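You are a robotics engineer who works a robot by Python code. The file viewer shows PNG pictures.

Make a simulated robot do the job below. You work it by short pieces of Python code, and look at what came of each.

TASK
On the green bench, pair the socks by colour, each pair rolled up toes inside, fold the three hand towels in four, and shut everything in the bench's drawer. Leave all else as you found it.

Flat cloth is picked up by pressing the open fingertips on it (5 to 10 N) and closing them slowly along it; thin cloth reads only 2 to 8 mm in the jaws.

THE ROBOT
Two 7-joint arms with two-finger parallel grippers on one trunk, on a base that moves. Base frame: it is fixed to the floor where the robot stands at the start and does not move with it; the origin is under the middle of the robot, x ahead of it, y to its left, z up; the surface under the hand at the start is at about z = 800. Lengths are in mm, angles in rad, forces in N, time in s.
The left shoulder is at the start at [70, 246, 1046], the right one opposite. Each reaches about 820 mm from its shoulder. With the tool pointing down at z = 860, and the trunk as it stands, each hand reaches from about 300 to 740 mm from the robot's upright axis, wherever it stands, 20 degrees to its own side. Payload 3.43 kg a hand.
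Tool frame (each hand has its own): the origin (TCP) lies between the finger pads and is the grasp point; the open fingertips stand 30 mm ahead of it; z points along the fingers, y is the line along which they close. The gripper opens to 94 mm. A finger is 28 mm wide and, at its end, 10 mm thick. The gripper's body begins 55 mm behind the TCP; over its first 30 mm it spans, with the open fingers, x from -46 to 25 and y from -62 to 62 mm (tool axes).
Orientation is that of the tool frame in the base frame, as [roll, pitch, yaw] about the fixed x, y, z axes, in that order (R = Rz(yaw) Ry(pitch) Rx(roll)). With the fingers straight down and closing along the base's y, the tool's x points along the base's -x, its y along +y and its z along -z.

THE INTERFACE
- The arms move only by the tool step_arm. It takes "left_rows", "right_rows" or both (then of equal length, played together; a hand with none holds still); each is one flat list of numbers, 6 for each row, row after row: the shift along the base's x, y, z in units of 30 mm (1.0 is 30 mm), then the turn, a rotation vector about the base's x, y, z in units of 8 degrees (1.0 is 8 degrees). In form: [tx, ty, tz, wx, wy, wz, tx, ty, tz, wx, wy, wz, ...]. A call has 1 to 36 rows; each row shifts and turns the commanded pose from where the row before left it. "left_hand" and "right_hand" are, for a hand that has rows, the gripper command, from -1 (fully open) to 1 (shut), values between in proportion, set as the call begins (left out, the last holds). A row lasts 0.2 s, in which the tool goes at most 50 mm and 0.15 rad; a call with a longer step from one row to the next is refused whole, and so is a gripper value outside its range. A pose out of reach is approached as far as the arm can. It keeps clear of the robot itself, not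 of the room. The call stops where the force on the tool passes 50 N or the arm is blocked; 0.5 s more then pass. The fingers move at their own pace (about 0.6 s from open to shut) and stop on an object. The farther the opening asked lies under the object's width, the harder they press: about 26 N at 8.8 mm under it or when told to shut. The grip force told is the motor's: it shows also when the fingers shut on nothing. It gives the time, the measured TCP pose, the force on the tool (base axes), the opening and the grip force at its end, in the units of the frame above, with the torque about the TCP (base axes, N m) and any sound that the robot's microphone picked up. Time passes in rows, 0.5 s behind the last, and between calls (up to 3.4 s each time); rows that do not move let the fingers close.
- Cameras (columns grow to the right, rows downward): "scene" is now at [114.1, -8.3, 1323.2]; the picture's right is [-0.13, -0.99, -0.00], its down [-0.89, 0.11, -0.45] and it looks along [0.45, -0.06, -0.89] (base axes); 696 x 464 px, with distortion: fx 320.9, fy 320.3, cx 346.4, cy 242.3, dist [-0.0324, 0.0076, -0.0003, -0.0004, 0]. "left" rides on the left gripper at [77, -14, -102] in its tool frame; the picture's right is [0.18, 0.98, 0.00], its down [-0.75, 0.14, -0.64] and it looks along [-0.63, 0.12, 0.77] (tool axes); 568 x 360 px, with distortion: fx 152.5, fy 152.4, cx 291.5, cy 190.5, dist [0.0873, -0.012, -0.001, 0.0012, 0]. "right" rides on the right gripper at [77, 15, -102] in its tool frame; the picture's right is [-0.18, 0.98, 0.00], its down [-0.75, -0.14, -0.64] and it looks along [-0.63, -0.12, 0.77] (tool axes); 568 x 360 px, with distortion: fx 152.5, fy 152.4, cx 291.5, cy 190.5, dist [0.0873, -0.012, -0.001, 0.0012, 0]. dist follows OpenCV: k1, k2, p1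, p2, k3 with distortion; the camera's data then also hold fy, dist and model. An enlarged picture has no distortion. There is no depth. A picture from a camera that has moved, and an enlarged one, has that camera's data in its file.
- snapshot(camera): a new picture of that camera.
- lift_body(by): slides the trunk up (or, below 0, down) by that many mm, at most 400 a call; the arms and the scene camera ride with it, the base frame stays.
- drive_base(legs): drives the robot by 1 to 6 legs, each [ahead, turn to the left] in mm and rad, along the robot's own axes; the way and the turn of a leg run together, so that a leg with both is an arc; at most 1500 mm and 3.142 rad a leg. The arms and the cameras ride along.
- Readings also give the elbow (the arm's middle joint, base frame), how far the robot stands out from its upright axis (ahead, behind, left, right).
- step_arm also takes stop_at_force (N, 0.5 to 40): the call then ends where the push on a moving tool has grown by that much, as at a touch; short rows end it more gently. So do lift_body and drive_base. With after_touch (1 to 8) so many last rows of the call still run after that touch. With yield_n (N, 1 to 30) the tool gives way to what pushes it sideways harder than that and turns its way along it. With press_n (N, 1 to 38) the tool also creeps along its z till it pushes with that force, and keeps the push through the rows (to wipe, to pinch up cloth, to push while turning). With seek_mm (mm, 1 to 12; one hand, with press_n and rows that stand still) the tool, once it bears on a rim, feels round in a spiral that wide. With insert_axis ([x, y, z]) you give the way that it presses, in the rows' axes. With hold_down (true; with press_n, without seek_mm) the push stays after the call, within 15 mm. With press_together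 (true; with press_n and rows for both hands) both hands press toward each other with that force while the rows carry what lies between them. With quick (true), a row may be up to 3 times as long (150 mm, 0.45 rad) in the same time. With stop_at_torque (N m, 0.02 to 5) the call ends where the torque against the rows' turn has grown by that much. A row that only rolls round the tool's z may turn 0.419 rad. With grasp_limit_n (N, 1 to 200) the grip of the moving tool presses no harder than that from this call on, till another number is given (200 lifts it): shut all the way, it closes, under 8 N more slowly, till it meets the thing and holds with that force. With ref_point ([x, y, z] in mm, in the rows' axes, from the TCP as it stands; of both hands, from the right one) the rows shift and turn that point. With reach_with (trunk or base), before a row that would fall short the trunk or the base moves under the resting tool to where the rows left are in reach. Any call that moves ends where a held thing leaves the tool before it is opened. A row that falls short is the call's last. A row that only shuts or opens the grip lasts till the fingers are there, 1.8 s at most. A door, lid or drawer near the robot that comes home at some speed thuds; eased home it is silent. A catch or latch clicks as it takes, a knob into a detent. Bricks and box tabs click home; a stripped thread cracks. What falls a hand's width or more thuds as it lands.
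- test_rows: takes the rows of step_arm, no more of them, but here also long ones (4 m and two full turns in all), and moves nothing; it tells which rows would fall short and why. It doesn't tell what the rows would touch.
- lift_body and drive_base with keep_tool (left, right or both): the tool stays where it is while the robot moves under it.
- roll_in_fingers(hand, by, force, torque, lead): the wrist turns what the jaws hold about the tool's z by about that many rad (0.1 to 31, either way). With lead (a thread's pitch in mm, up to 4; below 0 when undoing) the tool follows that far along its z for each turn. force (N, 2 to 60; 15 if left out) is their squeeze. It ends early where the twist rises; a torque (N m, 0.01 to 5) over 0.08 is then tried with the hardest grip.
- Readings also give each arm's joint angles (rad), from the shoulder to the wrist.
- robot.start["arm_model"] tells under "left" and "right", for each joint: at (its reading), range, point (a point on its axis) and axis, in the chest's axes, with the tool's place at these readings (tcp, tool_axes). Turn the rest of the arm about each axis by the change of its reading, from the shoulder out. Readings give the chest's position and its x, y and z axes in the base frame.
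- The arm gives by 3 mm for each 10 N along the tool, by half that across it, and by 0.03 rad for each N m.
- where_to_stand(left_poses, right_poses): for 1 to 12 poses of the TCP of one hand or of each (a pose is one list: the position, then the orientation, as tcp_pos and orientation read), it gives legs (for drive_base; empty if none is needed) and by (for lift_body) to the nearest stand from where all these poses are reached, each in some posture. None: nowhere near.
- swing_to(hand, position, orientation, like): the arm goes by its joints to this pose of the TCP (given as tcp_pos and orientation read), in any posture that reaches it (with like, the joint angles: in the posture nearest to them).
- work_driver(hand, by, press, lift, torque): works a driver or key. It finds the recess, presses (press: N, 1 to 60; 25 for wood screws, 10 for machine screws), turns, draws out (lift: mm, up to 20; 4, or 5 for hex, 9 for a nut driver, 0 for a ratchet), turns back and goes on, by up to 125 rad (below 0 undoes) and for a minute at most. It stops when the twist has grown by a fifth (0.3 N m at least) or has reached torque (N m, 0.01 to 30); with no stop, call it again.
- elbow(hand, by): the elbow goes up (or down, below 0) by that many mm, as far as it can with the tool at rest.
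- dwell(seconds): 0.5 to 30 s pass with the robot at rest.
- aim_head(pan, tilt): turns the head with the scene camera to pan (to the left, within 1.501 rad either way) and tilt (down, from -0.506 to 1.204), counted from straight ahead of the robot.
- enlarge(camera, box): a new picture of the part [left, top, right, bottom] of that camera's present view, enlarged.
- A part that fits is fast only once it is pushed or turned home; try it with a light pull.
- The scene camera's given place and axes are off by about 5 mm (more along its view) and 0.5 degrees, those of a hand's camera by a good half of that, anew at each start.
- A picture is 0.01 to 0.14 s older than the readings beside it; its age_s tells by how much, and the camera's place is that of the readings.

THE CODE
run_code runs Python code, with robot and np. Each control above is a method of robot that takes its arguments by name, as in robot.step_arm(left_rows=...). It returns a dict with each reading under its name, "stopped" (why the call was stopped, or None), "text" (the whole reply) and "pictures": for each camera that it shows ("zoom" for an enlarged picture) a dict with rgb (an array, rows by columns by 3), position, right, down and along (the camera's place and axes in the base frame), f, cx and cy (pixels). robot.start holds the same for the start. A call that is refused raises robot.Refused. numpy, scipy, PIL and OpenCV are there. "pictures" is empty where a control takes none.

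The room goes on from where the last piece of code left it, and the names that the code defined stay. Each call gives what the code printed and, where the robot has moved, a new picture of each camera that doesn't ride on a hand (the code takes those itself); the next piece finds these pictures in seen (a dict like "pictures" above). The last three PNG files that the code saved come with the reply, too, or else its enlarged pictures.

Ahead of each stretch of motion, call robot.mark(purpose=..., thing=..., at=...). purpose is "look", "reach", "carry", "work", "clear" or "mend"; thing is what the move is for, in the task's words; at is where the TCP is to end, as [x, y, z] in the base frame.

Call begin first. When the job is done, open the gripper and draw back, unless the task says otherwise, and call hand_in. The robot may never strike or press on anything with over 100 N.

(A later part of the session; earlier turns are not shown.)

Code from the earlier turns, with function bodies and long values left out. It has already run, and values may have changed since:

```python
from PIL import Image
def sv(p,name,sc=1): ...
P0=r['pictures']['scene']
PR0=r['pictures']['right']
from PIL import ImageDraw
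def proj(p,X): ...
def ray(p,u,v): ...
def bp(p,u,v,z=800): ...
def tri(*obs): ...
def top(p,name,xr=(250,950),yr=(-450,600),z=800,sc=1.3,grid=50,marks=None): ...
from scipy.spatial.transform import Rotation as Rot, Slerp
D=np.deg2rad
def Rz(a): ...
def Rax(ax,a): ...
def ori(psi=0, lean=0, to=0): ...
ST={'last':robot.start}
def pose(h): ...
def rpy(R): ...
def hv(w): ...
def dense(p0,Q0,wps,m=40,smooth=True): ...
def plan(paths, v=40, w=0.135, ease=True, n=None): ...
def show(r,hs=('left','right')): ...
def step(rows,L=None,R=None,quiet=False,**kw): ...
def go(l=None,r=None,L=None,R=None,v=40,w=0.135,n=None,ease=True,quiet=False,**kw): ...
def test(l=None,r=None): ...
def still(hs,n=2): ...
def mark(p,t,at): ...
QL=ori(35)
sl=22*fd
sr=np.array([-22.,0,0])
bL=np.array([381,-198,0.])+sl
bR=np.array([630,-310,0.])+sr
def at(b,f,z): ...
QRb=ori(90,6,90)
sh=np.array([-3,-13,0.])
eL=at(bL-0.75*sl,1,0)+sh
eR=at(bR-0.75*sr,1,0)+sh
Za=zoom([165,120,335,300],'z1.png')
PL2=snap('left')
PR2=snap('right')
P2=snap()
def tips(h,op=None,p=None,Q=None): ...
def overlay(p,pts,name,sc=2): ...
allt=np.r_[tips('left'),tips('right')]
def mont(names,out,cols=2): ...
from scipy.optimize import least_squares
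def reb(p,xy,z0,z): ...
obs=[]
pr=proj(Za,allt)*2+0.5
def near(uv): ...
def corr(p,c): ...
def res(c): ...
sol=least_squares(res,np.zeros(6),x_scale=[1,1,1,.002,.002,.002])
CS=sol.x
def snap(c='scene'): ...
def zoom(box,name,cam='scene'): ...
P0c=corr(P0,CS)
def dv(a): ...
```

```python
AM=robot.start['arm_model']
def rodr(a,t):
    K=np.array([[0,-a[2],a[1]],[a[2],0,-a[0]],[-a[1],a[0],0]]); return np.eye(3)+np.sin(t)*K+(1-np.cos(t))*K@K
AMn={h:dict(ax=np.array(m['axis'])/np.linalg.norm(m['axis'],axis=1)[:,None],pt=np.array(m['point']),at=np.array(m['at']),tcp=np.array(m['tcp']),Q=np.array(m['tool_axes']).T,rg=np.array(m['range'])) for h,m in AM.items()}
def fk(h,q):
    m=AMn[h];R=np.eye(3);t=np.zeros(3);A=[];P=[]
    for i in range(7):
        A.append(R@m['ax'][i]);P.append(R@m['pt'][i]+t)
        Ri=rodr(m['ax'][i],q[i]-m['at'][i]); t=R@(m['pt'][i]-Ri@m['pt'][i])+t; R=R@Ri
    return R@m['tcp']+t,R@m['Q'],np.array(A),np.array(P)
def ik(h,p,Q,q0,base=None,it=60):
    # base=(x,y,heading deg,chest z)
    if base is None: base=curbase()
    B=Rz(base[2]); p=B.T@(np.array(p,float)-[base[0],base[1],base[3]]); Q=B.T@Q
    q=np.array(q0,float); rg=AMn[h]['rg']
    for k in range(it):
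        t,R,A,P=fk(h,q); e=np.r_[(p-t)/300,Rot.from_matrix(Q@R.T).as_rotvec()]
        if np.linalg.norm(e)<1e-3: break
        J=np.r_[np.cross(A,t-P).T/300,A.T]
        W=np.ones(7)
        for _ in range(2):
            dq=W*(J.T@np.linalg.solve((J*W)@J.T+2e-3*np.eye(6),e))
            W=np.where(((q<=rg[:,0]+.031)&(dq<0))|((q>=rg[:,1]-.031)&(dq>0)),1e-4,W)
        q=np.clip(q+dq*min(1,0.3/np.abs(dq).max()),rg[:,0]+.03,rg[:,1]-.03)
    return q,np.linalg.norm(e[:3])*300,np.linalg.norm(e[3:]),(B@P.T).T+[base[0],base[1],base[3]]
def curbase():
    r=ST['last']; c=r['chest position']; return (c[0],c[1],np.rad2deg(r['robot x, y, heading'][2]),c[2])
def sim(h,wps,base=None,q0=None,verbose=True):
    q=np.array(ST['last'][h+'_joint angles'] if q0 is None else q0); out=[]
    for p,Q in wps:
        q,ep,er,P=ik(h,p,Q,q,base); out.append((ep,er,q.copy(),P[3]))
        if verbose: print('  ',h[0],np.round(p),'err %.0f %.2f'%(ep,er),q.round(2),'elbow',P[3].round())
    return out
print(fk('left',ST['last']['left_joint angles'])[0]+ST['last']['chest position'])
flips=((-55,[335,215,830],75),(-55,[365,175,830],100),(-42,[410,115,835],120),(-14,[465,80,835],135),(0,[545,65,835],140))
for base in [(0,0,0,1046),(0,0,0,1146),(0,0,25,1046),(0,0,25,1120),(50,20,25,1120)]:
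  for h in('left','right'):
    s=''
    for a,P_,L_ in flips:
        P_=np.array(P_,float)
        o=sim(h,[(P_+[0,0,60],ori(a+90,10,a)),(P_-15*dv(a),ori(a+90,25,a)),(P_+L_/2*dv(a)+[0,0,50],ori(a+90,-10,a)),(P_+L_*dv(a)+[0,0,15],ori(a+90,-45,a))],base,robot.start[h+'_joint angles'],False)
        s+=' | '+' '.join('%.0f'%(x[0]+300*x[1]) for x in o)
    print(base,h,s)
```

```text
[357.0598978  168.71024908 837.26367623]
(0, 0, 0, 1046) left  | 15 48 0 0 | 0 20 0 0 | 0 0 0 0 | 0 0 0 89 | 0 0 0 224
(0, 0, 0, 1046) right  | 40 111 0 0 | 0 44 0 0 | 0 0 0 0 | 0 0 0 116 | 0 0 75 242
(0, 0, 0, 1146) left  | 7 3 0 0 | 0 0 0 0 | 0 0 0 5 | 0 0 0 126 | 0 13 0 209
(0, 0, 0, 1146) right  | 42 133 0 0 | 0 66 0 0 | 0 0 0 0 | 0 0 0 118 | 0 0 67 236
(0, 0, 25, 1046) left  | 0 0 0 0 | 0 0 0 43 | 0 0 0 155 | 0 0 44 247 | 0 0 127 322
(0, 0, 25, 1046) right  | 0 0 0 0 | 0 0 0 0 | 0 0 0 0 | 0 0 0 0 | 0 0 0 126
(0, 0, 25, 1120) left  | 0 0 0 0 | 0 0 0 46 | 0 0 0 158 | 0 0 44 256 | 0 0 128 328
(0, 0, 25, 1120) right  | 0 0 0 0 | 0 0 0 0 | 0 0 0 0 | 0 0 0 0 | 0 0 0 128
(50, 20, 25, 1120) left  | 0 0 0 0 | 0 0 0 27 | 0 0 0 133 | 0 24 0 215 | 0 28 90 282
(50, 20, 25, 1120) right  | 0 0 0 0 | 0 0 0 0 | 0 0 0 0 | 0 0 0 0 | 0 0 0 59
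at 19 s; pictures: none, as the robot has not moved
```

```python
def fl_check(base,dy=(0,0),hs=('right',)):
  for h in hs:
    s=''
    for a,P_,L_ in flips:
        P_=np.array(P_,float)+[dy[0],dy[1],0]
        o=sim(h,[(P_+[0,0,60],ori(a+90,10,a)),(P_-15*dv(a),ori(a+90,25,a)),(P_+L_/2*dv(a)+[0,0,50],ori(a+90,-10,a)),(P_+L_*dv(a)+[0,0,15],ori(a+90,-40,a))],base,robot.start[h+'_joint angles'],False)
        s+=' | '+' '.join('%.0f'%(x[0]+300*x[1]) for x in o)
    print(base,dy,h,s)
for base in [(48,12,30,1046),(68,18,30,1046),(68,18,22,1046),(68,18,36,1046)]:
    fl_check(base); fl_check(base,(12,-192))
    for h,ps,Q in (('left',[(345,375,832),(368,-10,840),(368,-40,950)],ori(35)),('right',[(592,252,832),(615,-130,840),(592,252,950)],ori(90))):
        print('   ',h,['%.0f'%(x[0]+300*x[1]) for x in sim(h,[(p,Q) for p in ps],base,robot.start[h+'_joint angles'],False)])
```

```text
(48, 12, 30, 1046) (0, 0) right  | 0 0 0 0 | 0 0 0 0 | 0 0 0 0 | 0 0 0 0 | 0 0 0 0
(48, 12, 30, 1046) (12, -192) right  | 26 0 65 28 | 49 15 59 0 | 68 73 0 0 | 42 101 0 0 | 0 30 0 0
    left ['0', '0', '0']
    right ['0', '0', '0']
(68, 18, 30, 1046) (0, 0) right  | 0 0 0 0 | 0 0 0 0 | 0 0 0 0 | 0 0 0 0 | 0 0 0 0
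(68, 18, 30, 1046) (12, -192) right  | 41 0 87 51 | 67 29 83 0 | 90 92 23 0 | 66 125 0 0 | 0 54 0 0
    left ['0', '0', '0']
    right ['0', '0', '0']
(68, 18, 22, 1046) (0, 0) right  | 0 0 0 0 | 0 0 0 0 | 0 0 0 0 | 0 0 0 0 | 0 0 0 10
(68, 18, 22, 1046) (12, -192) right  | 4 0 46 18 | 28 0 43 0 | 50 52 0 0 | 28 84 0 0 | 0 17 0 0
    left ['0', '0', '0']
    right ['0', '0', '0']
(68, 18, 36, 1046) (0, 0) right  | 0 0 0 0 | 0 0 0 0 | 0 0 0 0 | 0 0 0 0 | 0 0 0 0
(68, 18, 36, 1046) (12, -192) right  | 69 17 117 73 | 97 56 111 15 | 120 121 44 0 | 91 155 0 0 | 4 78 0 0
    left ['0', '0', '18']
    right ['0', '0', '0']
at 19 s; pictures: none, as the robot has not moved
```

```python
def W2R(p,base): 
    return Rz(-base[2])@(np.array(p,float)-[base[0],base[1],0])
def R2W(p,base=None):
    base=base or curbase(); return Rz(base[2])@np.array(p,float)+[base[0],base[1],0]
B1=(46,13,30)
pre=W2R([335,222,905],B1); print(pre)
pl,_=pose('left');pr,_=pose('right')
wl=[(pl+[0,3,45],QL),([385,270,925],ori(25)),([410,390,935],ori(15))]
wr=[(pr+[-3,-2,45],QRb),([480,0,925],ori(50,5,-60)),(pre,ori(5,12,-85))]
t=test(l=wl,r=wr)
if 'every row' in t['text']:
    mark('reach','purple socks, toes',[335,222,905])
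    r=go(l=wl,r=wr,R=50)
    r=robot.drive_base(legs=[[50,float(D(30))]]); ST['last']=r; show(r); print(curbase())
    p=snap(); sv(snap('right'),'r.png',2); top(p,'t.png',xr=(270,720),yr=(-200,480),z=803,sc=2)
```

```text
[354.78134169  36.49930939 905.        ]
every row is in reach
t=22.0 stop=None
 l p=[410.0, 390.7, 934.5] o=[-3.14, 0.004, -2.882] F=[0.2, 0.7, -0.2] op=54.3 g=0.1 q=[2.283, 1.511, 1.075, 2.049, -0.684, -2.164, 1.553]
 r p=[354.6, 36.9, 904.4] o=[-2.929, 0.002, -3.053] F=[0.5, -0.5, 0.0] op=49.4 g=0.0 q=[2.676, -0.227, 0.878, 1.826, -0.087, -1.23, 1.4]
  > left joints allow a turn about the tool's z of: [4.538, -1.396] | right joints allow a turn about the tool's z of: [0.349, -5.76]
t=24.0 stop=None
 l p=[210.7, 554.4, 935.0] o=[3.142, 0.003, -2.363] F=[-0.1, 0.9, -0.2] op=54.3 g=0.1 q=[2.283, 1.511, 1.075, 2.049, -0.681, -2.166, 1.555]
 r p=[338.3, 219.7, 904.5] o=[-2.932, 0.0, -2.534] F=[0.5, -0.4, 0.2] op=49.4 g=0.1 q=[2.674, -0.223, 0.874, 1.826, -0.086, -1.23, 1.395]
(47.8, 12.6, np.float64(29.736509567289726), 1045.9)
at 24 s; pictures: scene, r.png, t.png
```

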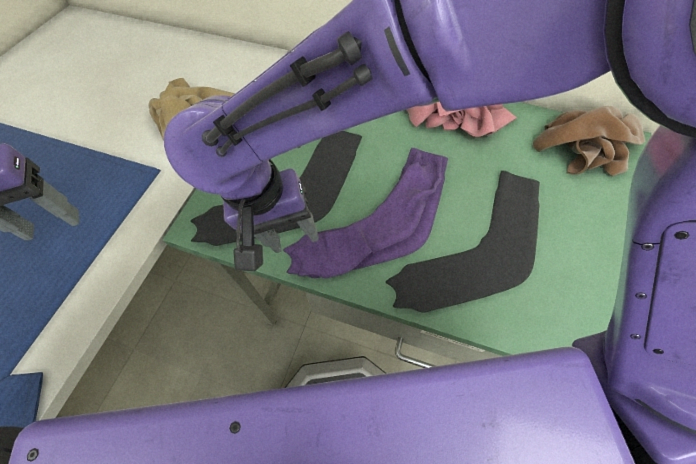

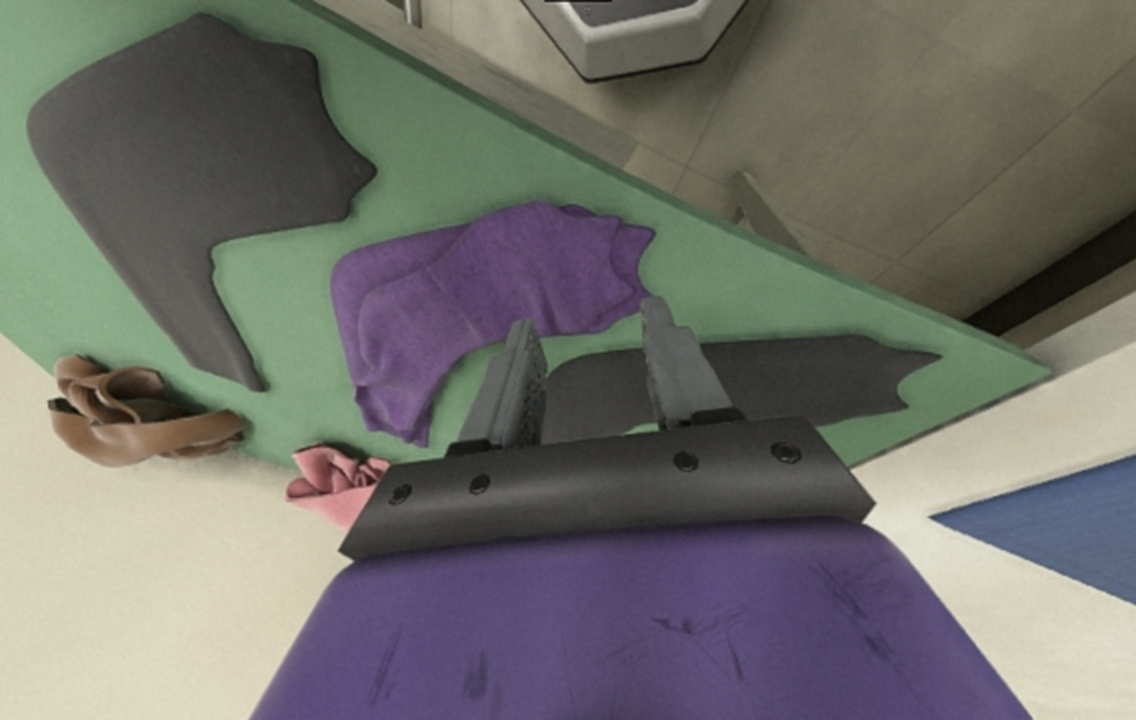

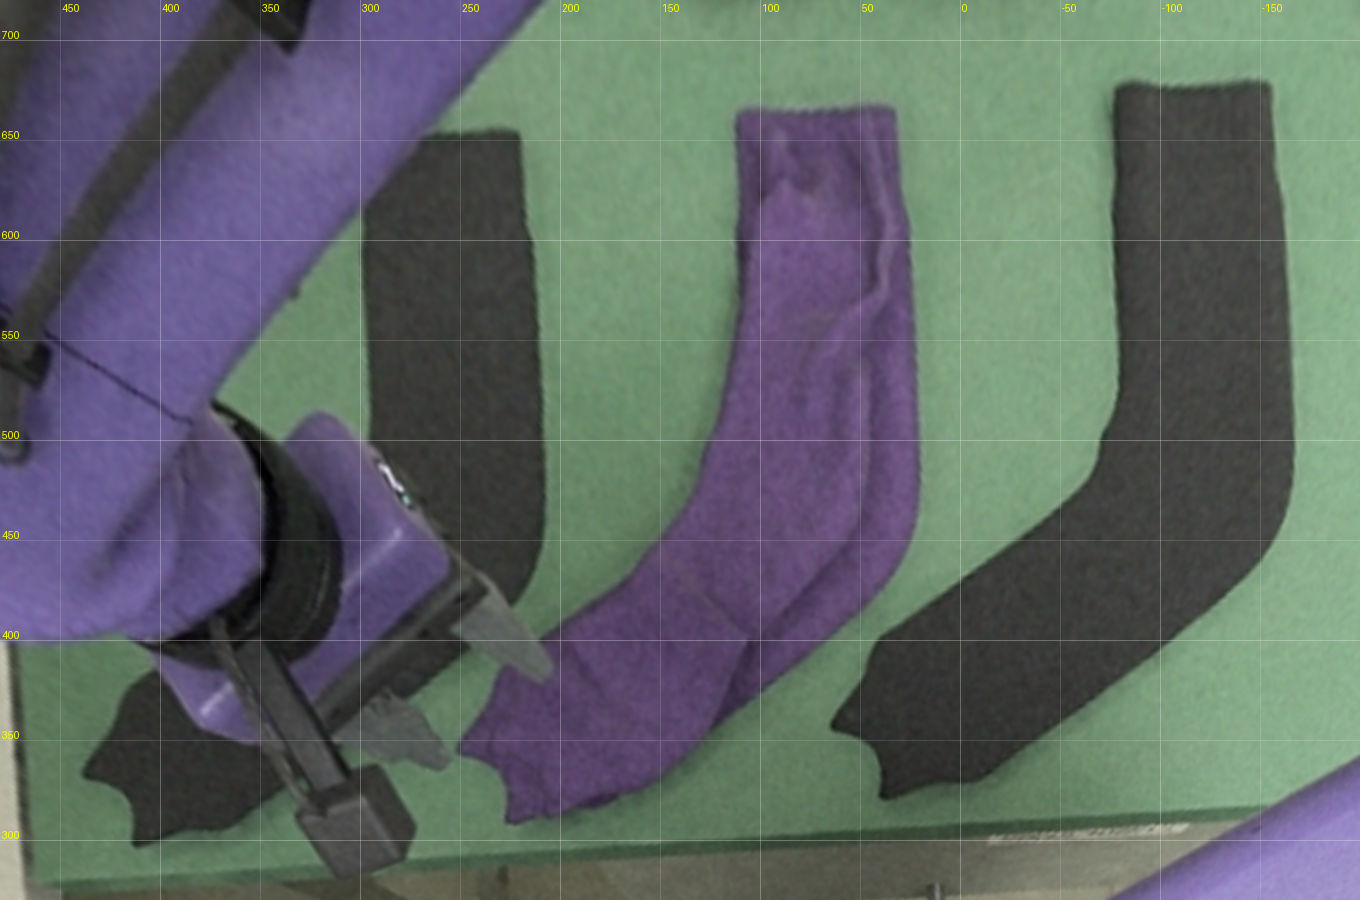

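```python
def yv(a,th): return dv(a)*np.cos(D(th))+np.array([0,0,np.sin(D(th))])
def zv(a,th): return dv(a)*np.sin(D(th))-np.array([0,0,np.cos(D(th))])
def tcp_from_rear(xy,zlow,a,th,w):
    # rear finger's inner tip corner over xy, its lowest corner at zlow
    c=np.array([xy[0],xy[1],zlow+10*max(0,np.sin(D(th)))])
    return c+yv(a,th)*w/2-30*zv(a,th)
a=-56
g=tcp_from_rear((334,230),803,a,7,47); print(g)
mark('reach','purple socks, toes',g)
r=go(r=[(g,ori(a+90,7,a))],R=47,v=25)
r=step(still(('right',),5),press_n=6)
sv(snap('right'),'r.png',2); Za=zoom([240,190,380,300],'z1.png')
```

```text
[344.9986278  213.69386371 836.85900755]
t=25.3 stop=None
 r p=[344.6, 214.4, 836.5] o=[-3.016, 0.002, -2.546] F=[0.4, -0.5, 0.0] op=46.4 g=0.0 q=[2.524, -0.222, 0.812, 1.897, -0.297, -0.962, 1.395]
  > right joints allow a turn about the tool's z of: [0.175, -5.76]
t=26.4 stop=None
 r p=[344.8, 213.6, 834.8] o=[-3.021, 0.005, -2.545] F=[-0.2, 0.0, 6.6] op=46.3 g=0.0 q=[2.524, -0.222, 0.808, 1.904, -0.305, -0.946, 1.389]
  > right joints allow a turn about the tool's z of: [0.175, -5.76]
at 26 s; pictures: scene, r.png, z1.png
```

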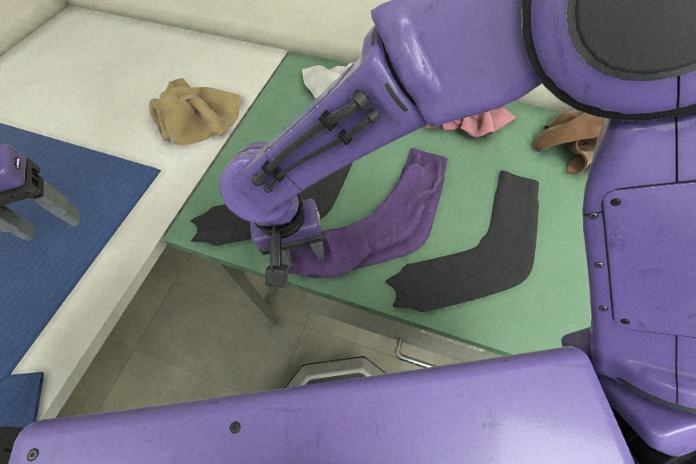

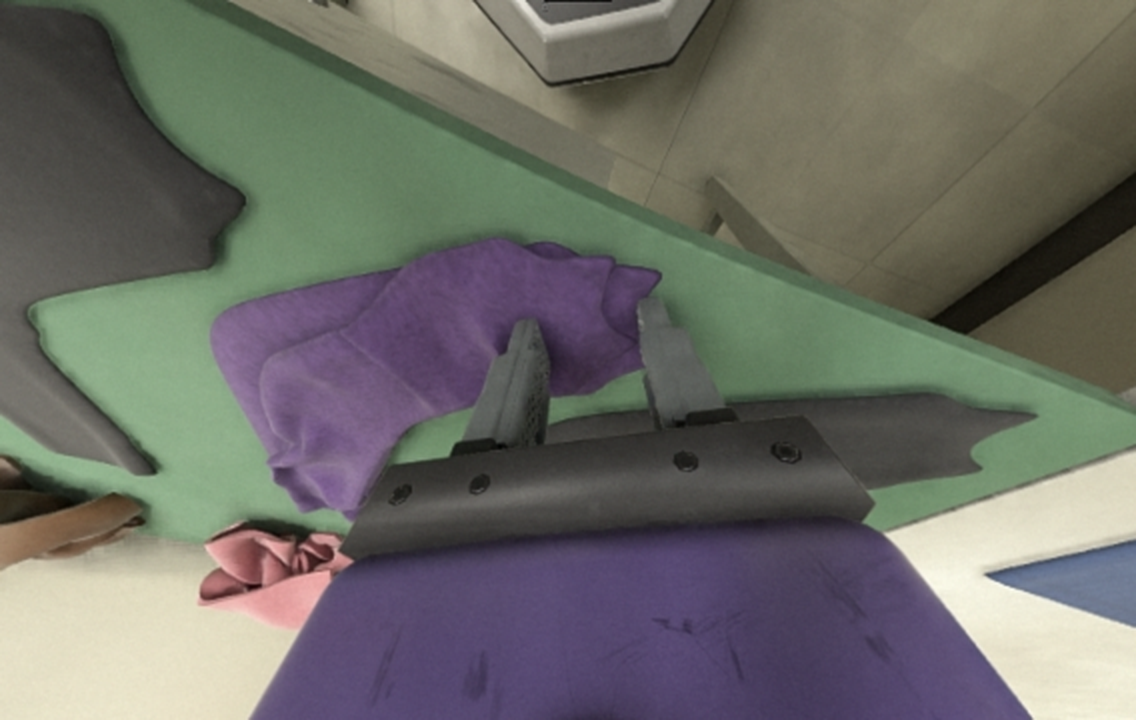

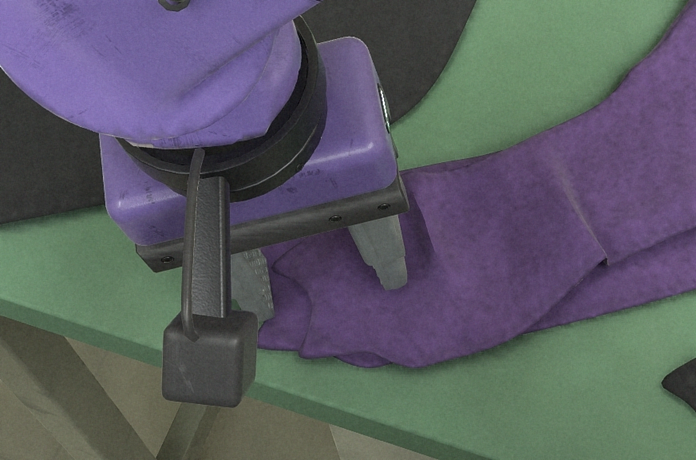

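```python
print(ST['last']['right_torque'])
ZT=800.7
def close_sweep(h,a,th,w0,w1,fwd,lim=25,n=5,extra=2,dz=0,**kw):
    rw=np.zeros((n+extra,6)); d=dv(a)*fwd-[0,0,(w0-w1)/2*np.sin(D(th))-dz]
    rw[:n,:3]=d/n/30
    return step({h:rw},**{h[0].upper():0},grasp_limit_n=lim,**kw)
r=close_sweep('right',a,7,46,8,17,n=3,extra=3)
sv(snap('right'),'r.png',2); Za=zoom([240,190,380,300],'z1.png')
```

```text
[0.17, 0.1, 0.02]
t=27.7 stop=None
 r p=[353.9, 200.2, 833.5] o=[-3.025, 0.0, -2.546] F=[-0.6, 2.5, 8.2] op=4.8 g=14.2 q=[2.531, -0.187, 0.782, 1.946, -0.321, -0.922, 1.363]
  > right joints allow a turn about the tool's z of: [0.349, -5.76]
at 28 s; pictures: scene, r.png, z1.png
```

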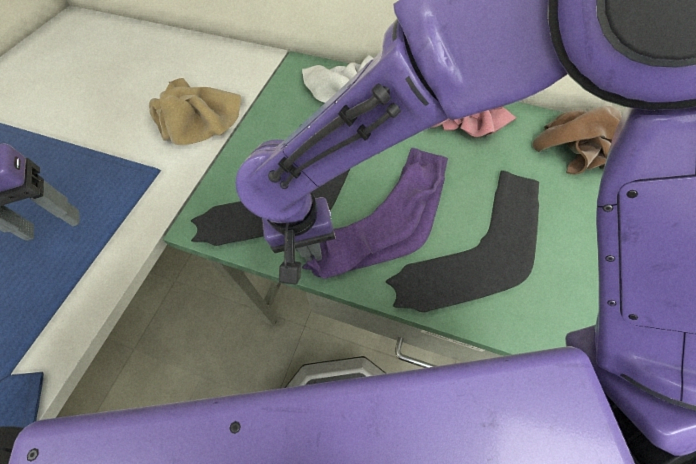

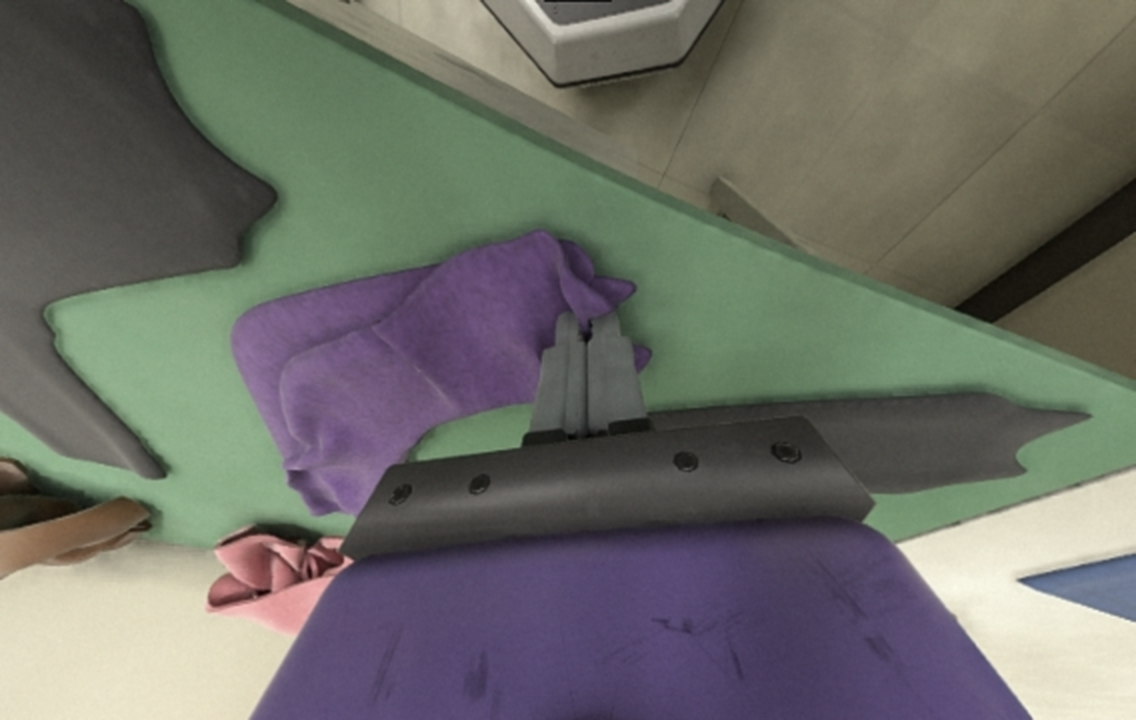

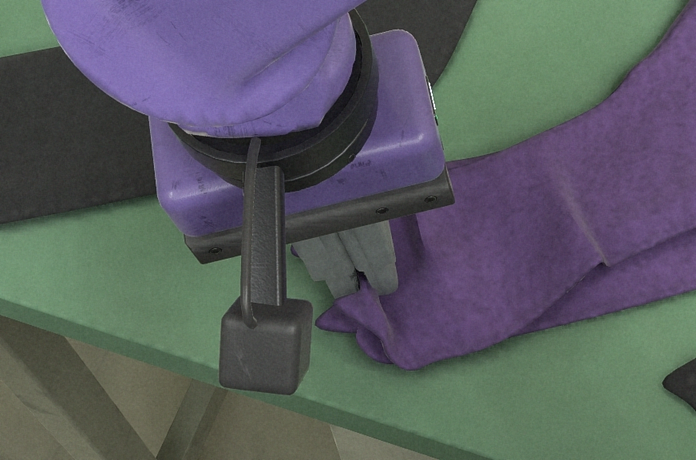

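```python
def tipnow(h): p,Q=pose(h); return p+30*Q[:,2]
def wp(tip,a,th): return (np.array(tip,float)-30*zv(a,th),ori(a+90,th,a))
t0=tipnow('right'); print(t0)
up=np.array([0,0,1.])
W=[wp(t0+6*dv(a)+26*up,a,-8),wp(t0+28*dv(a)+38*up,a,-30),wp(t0+56*dv(a)+22*up,a,-52)]
t=test(r=W)
mark('work','purple socks, roll',W[-1][0])
r=go(r=W,v=20,w=0.12)
sv(snap('right'),'r.png',2); Za=zoom([260,190,400,300],'z1.png')
```

```text
[355.85780974 197.31103724 803.70367682]
every row is in reach
t=30.3 stop=None
 r p=[401.1, 130.3, 841.3] o=[2.241, -0.002, -2.55] F=[0.4, 0.3, 1.2] op=3.7 g=26.1 q=[2.073, 1.025, 0.747, 2.271, -0.508, -0.541, 0.468]
  > right joints allow a turn about the tool's z of: [3.84, -3.84]
at 31 s; pictures: scene, r.png, z1.png
```

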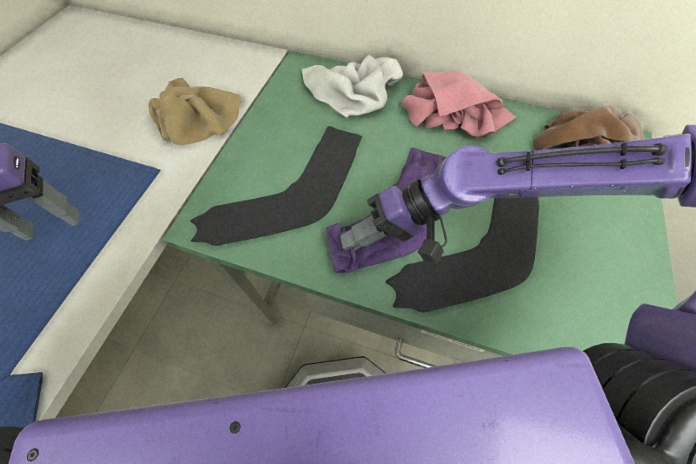

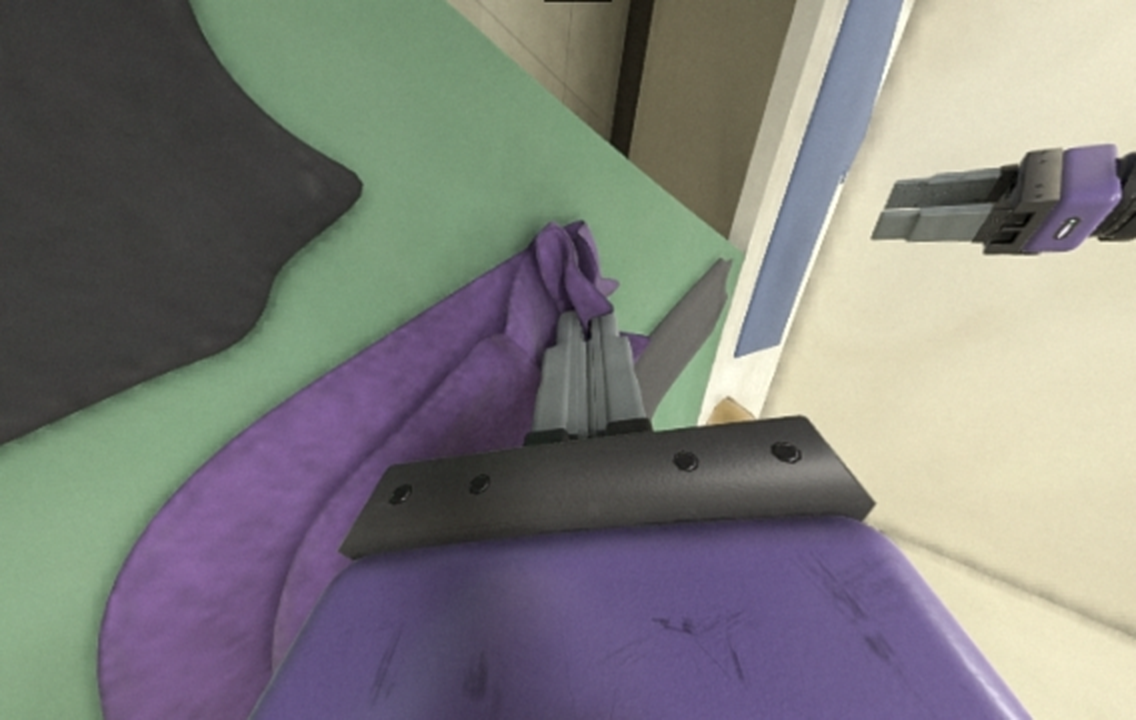

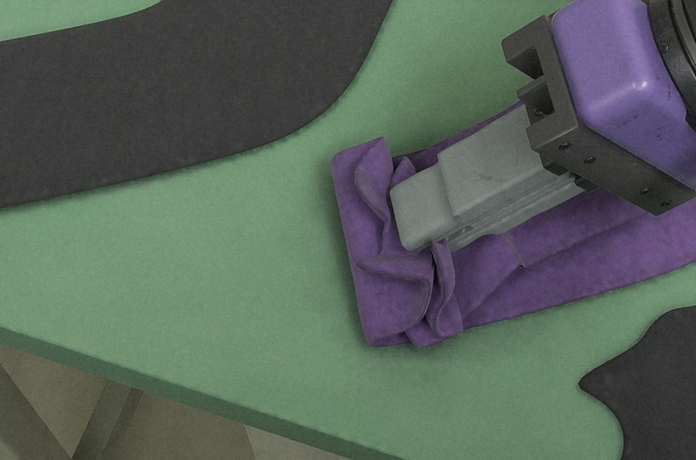

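```python
t1=tipnow('right'); print(t1)
mark('work','purple socks, roll',t1+[-10,15,70])
r=go(r=[wp(t1+5*dv(a)-1*up,a,-52),wp(t1+26*dv(a)+8*up,a,-52)],R=20,v=8,quiet=True)
r=go(r=[wp(t1+30*dv(a)+35*up,a,-35),wp(t1-14*dv(a)+42*up,a,12)],R=48,v=25)
PRa=snap('right'); sv(PRa,'r.png',2); Za=zoom([260,190,400,300],'z1.png'); top(Za,'t.png',xr=(290,520),yr=(0,280),z=812,sc=4,grid=20)
```

```text
[387.95744388 149.79448427 822.66566874]
t=34.6 stop=None
 r p=[377.1, 167.2, 894.6] o=[-2.932, 0.0, -2.55] F=[0.8, -0.2, -0.3] op=47.7 g=0.0 q=[2.606, 0.0, 0.836, 1.998, -0.319, -1.204, 1.464]
  > right joints allow a turn about the tool's z of: [1.396, -5.76]
at 35 s; pictures: scene, r.png, z1.png, t.png
```

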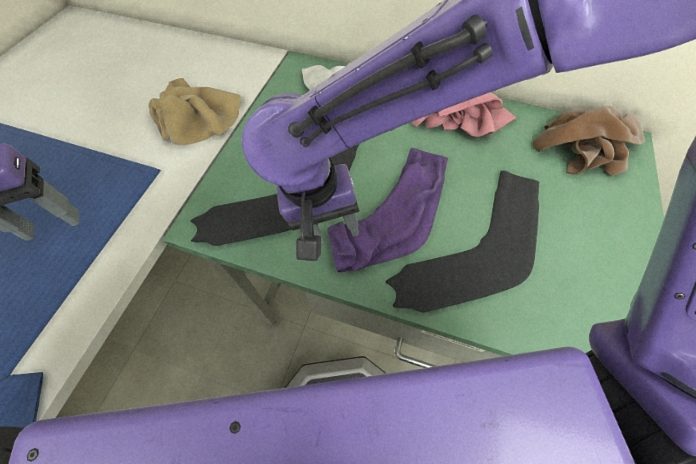

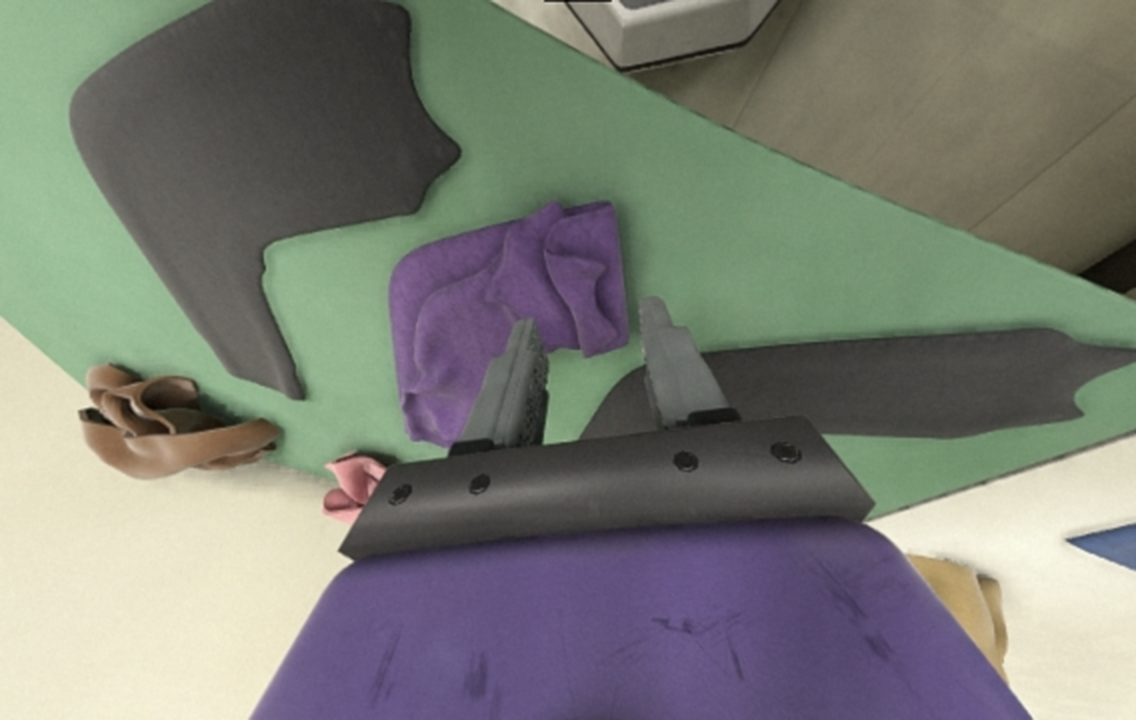

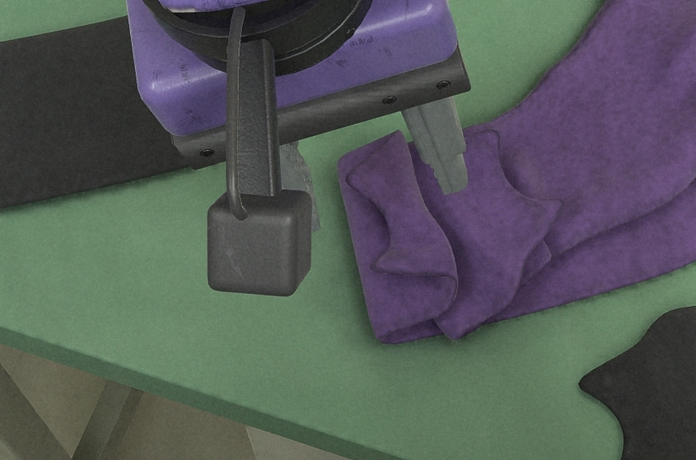

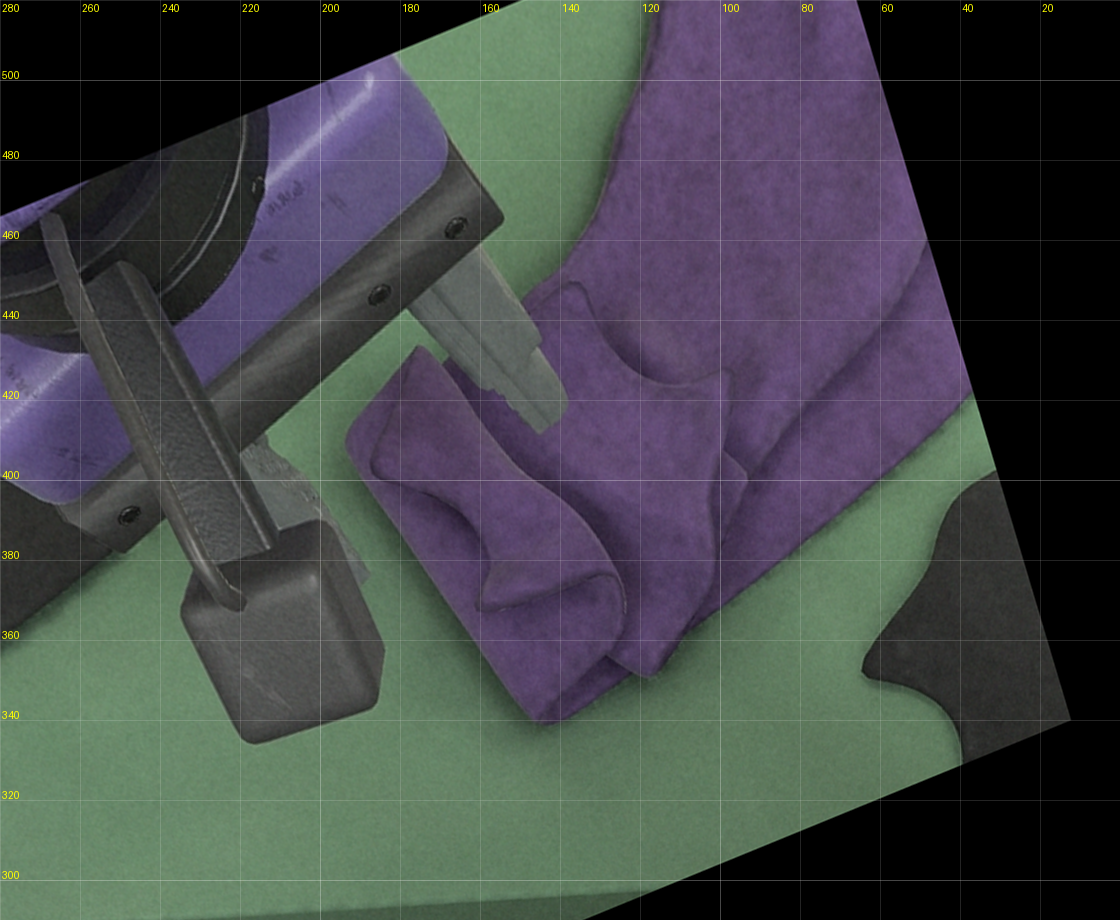

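```python
def grab(xy,a,th,w,wend=10,h='right',pre=None,press=6):
    g=tcp_from_rear(xy,ZT+2.5,a,th,w)
    r=go(**{h[0]:(pre or [])+[(g,ori(a+90,th,a))],h[0].upper():w},v=25,quiet=True)
    r=step(still((h,),4),press_n=press,quiet=True)
    p,Q=pose(h); print('low',(p+30*Q[:,2]-yv(a,th)*(w/2+10))[2].round(1),r[h+'_ft_force'],r[h+'_torque'])
    return close_sweep(h,a,th,w,wend,(w-wend)/2*np.cos(D(th)),n=3,extra=3)
def arc(a0,a1,T,H,zend,th0,th1,h='right',n=4):
    t0=tipnow(h); am=(a0+a1)/2; W=[]
    for k in range(1,n+1):
        f=k/n; ph=np.pi*f
        tip=t0+dv(am)*T/2*(1-np.cos(ph))+up*(H*np.sin(ph)*(1 if f<=.5 else 1)+(zend-t0[2])*f)
        W.append(wp(tip,a0+(a1-a0)*f,th0+(th1-th0)*f))
    return W
a=-57
mark('work','purple socks, roll',[385,155,835])
r=grab((373,174),a,18,37)
sv(snap('right'),'r.png',2); Za=zoom([260,190,400,300],'z1.png')
```

```text
low 799.9 [-0.3, 0.1, 7.6] [0.13, 0.13, -0.01]
t=38.2 stop=None
 r p=[383.6, 157.2, 833.4] o=[-2.834, 0.002, -2.562] F=[-2.8, 6.8, 9.3] op=6.3 g=26.3 q=[2.525, -0.161, 0.747, 1.986, -0.401, -1.087, 1.489]
  > right joints allow a turn about the tool's z of: [0.349, -5.76]
at 40 s; pictures: scene, r.png, z1.png
```

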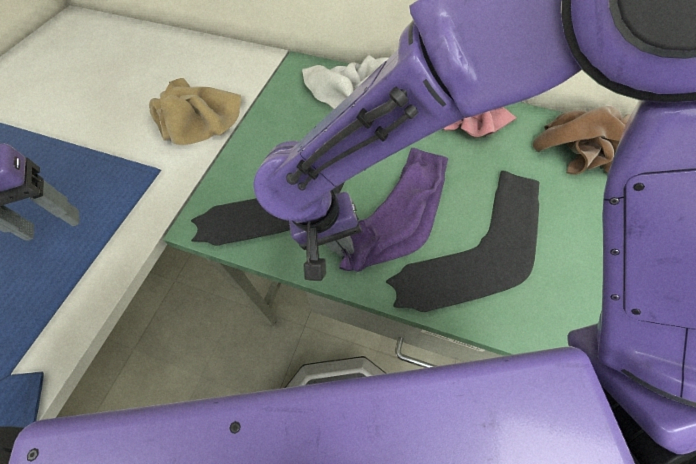

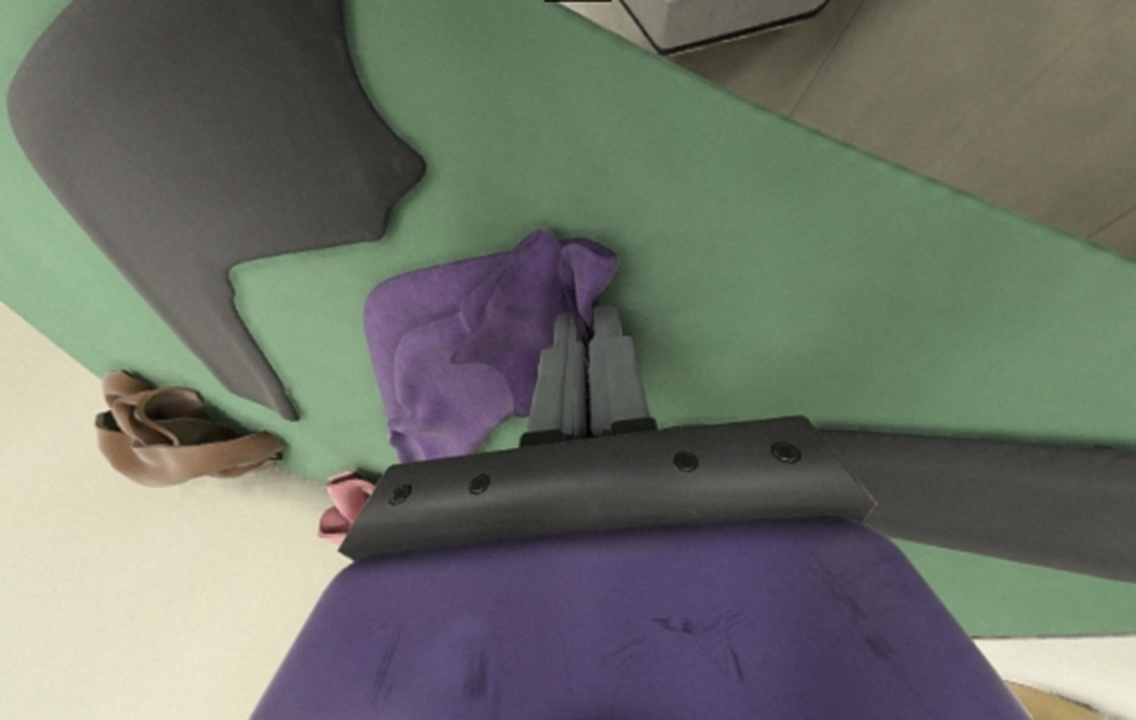

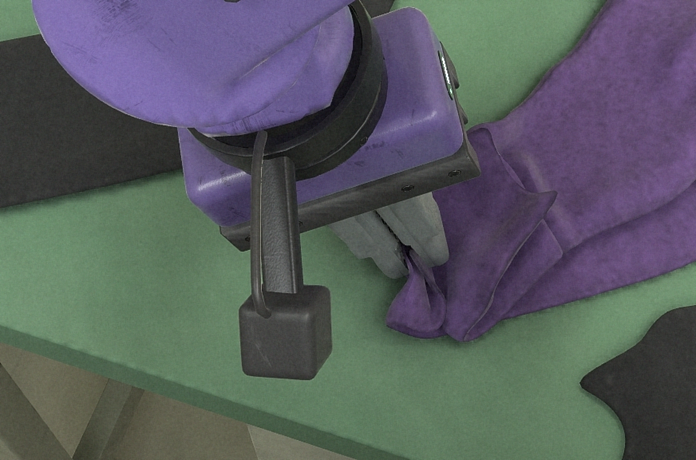

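```python
W=arc(-57,-40,72,33,826,18,-52)
t=test(r=W)
mark('work','purple socks, roll',W[-1][0])
r=go(r=W,v=20,w=0.13)
sv(snap('right'),'r.png',2); Za=zoom([290,170,430,280],'z1.png')
```

```text
every row is in reach
t=44.5 stop=None
 r p=[456.9, 77.4, 841.5] o=[2.241, 0.0, -2.267] F=[0.8, -0.8, 1.9] op=6.2 g=26.1 q=[2.066, 1.08, 0.745, 2.028, -0.192, -1.094, 0.209]
  > right joints allow a turn about the tool's z of: [3.665, -3.491]
at 46 s; pictures: scene, r.png, z1.png
```

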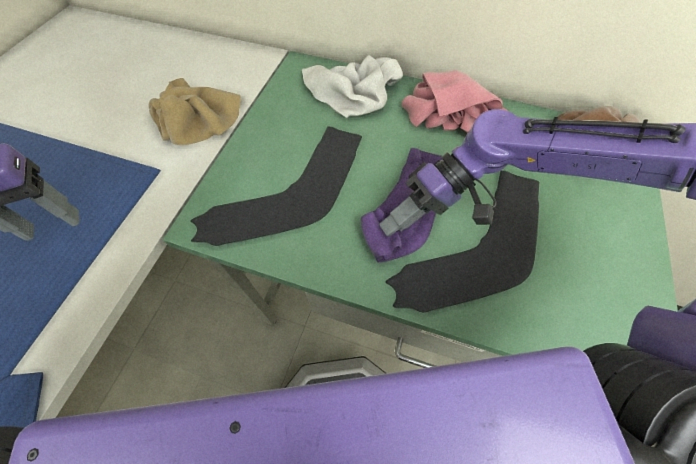

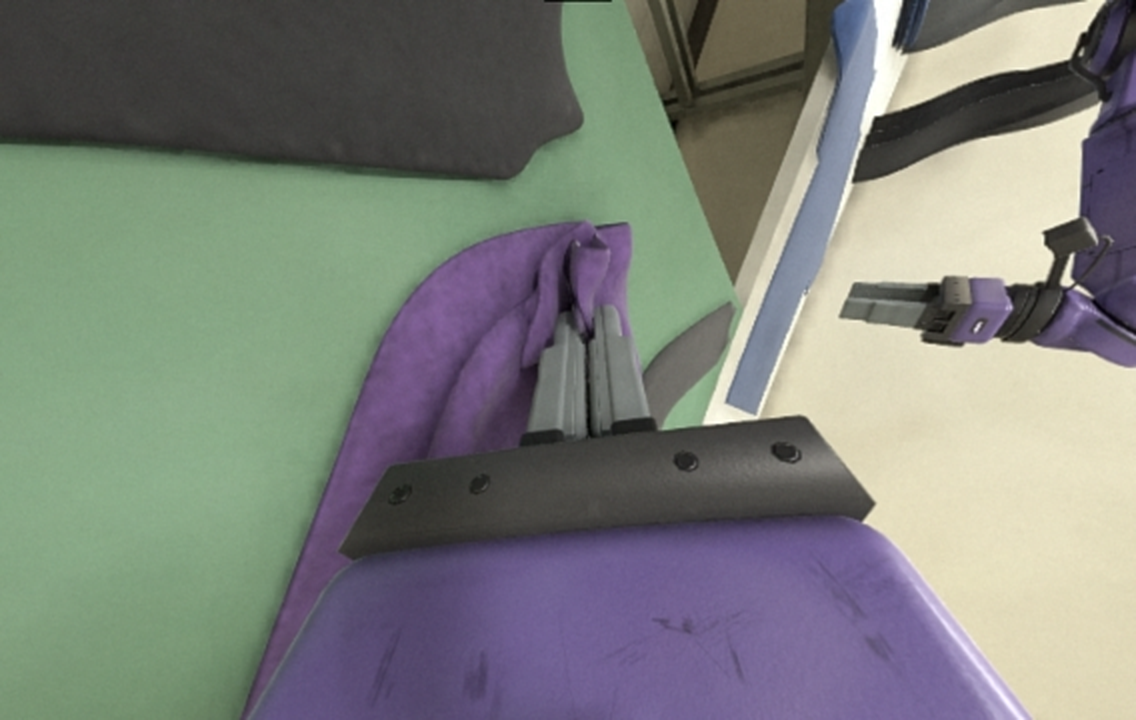

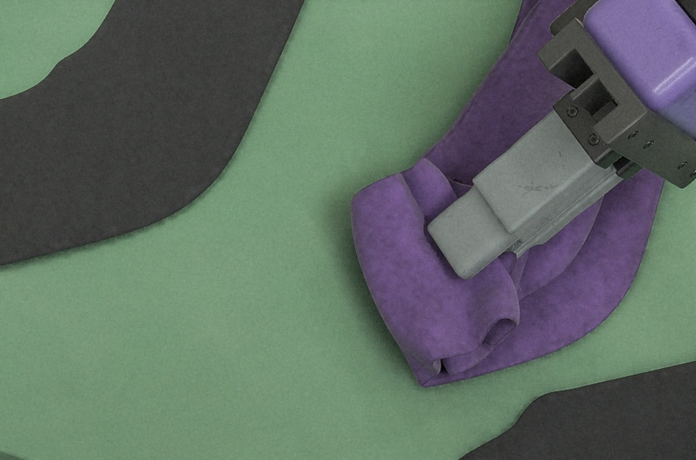

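```python
def release(a,a2,wopen=22,w2=50,h='right',th=-52,back=14,H=45):
    t1=tipnow(h)
    go(**{h[0]:[wp(t1+5*dv(a)-0*up,a,th),wp(t1+26*dv(a)+9*up,a,th)],h[0].upper():wopen},v=8,quiet=True)
    return go(**{h[0]:[wp(t1+30*dv(a)+38*up,a,th*0.67),wp(t1-back*dv(a)+H*up,a2,12)],h[0].upper():w2},v=25)
r=release(-40,-38)
PRa=snap('right'); sv(PRa,'r.png',2); Za=zoom([300,140,470,280],'z1.png'); top(Za,'t.png',xr=(360,680),yr=(-30,230),z=815,sc=3,grid=20)
```

```text
t=50.3 stop=None
 r p=[423.2, 105.3, 897.4] o=[-2.934, 0.0, -2.238] F=[1.1, -1.2, -0.8] op=50.2 g=0.1 q=[2.601, 0.305, 0.778, 2.194, -0.606, -1.23, 1.227]
  > right joints allow a turn about the tool's z of: [2.443, -5.411]
at 50 s; pictures: scene, r.png, z1.png, t.png
```

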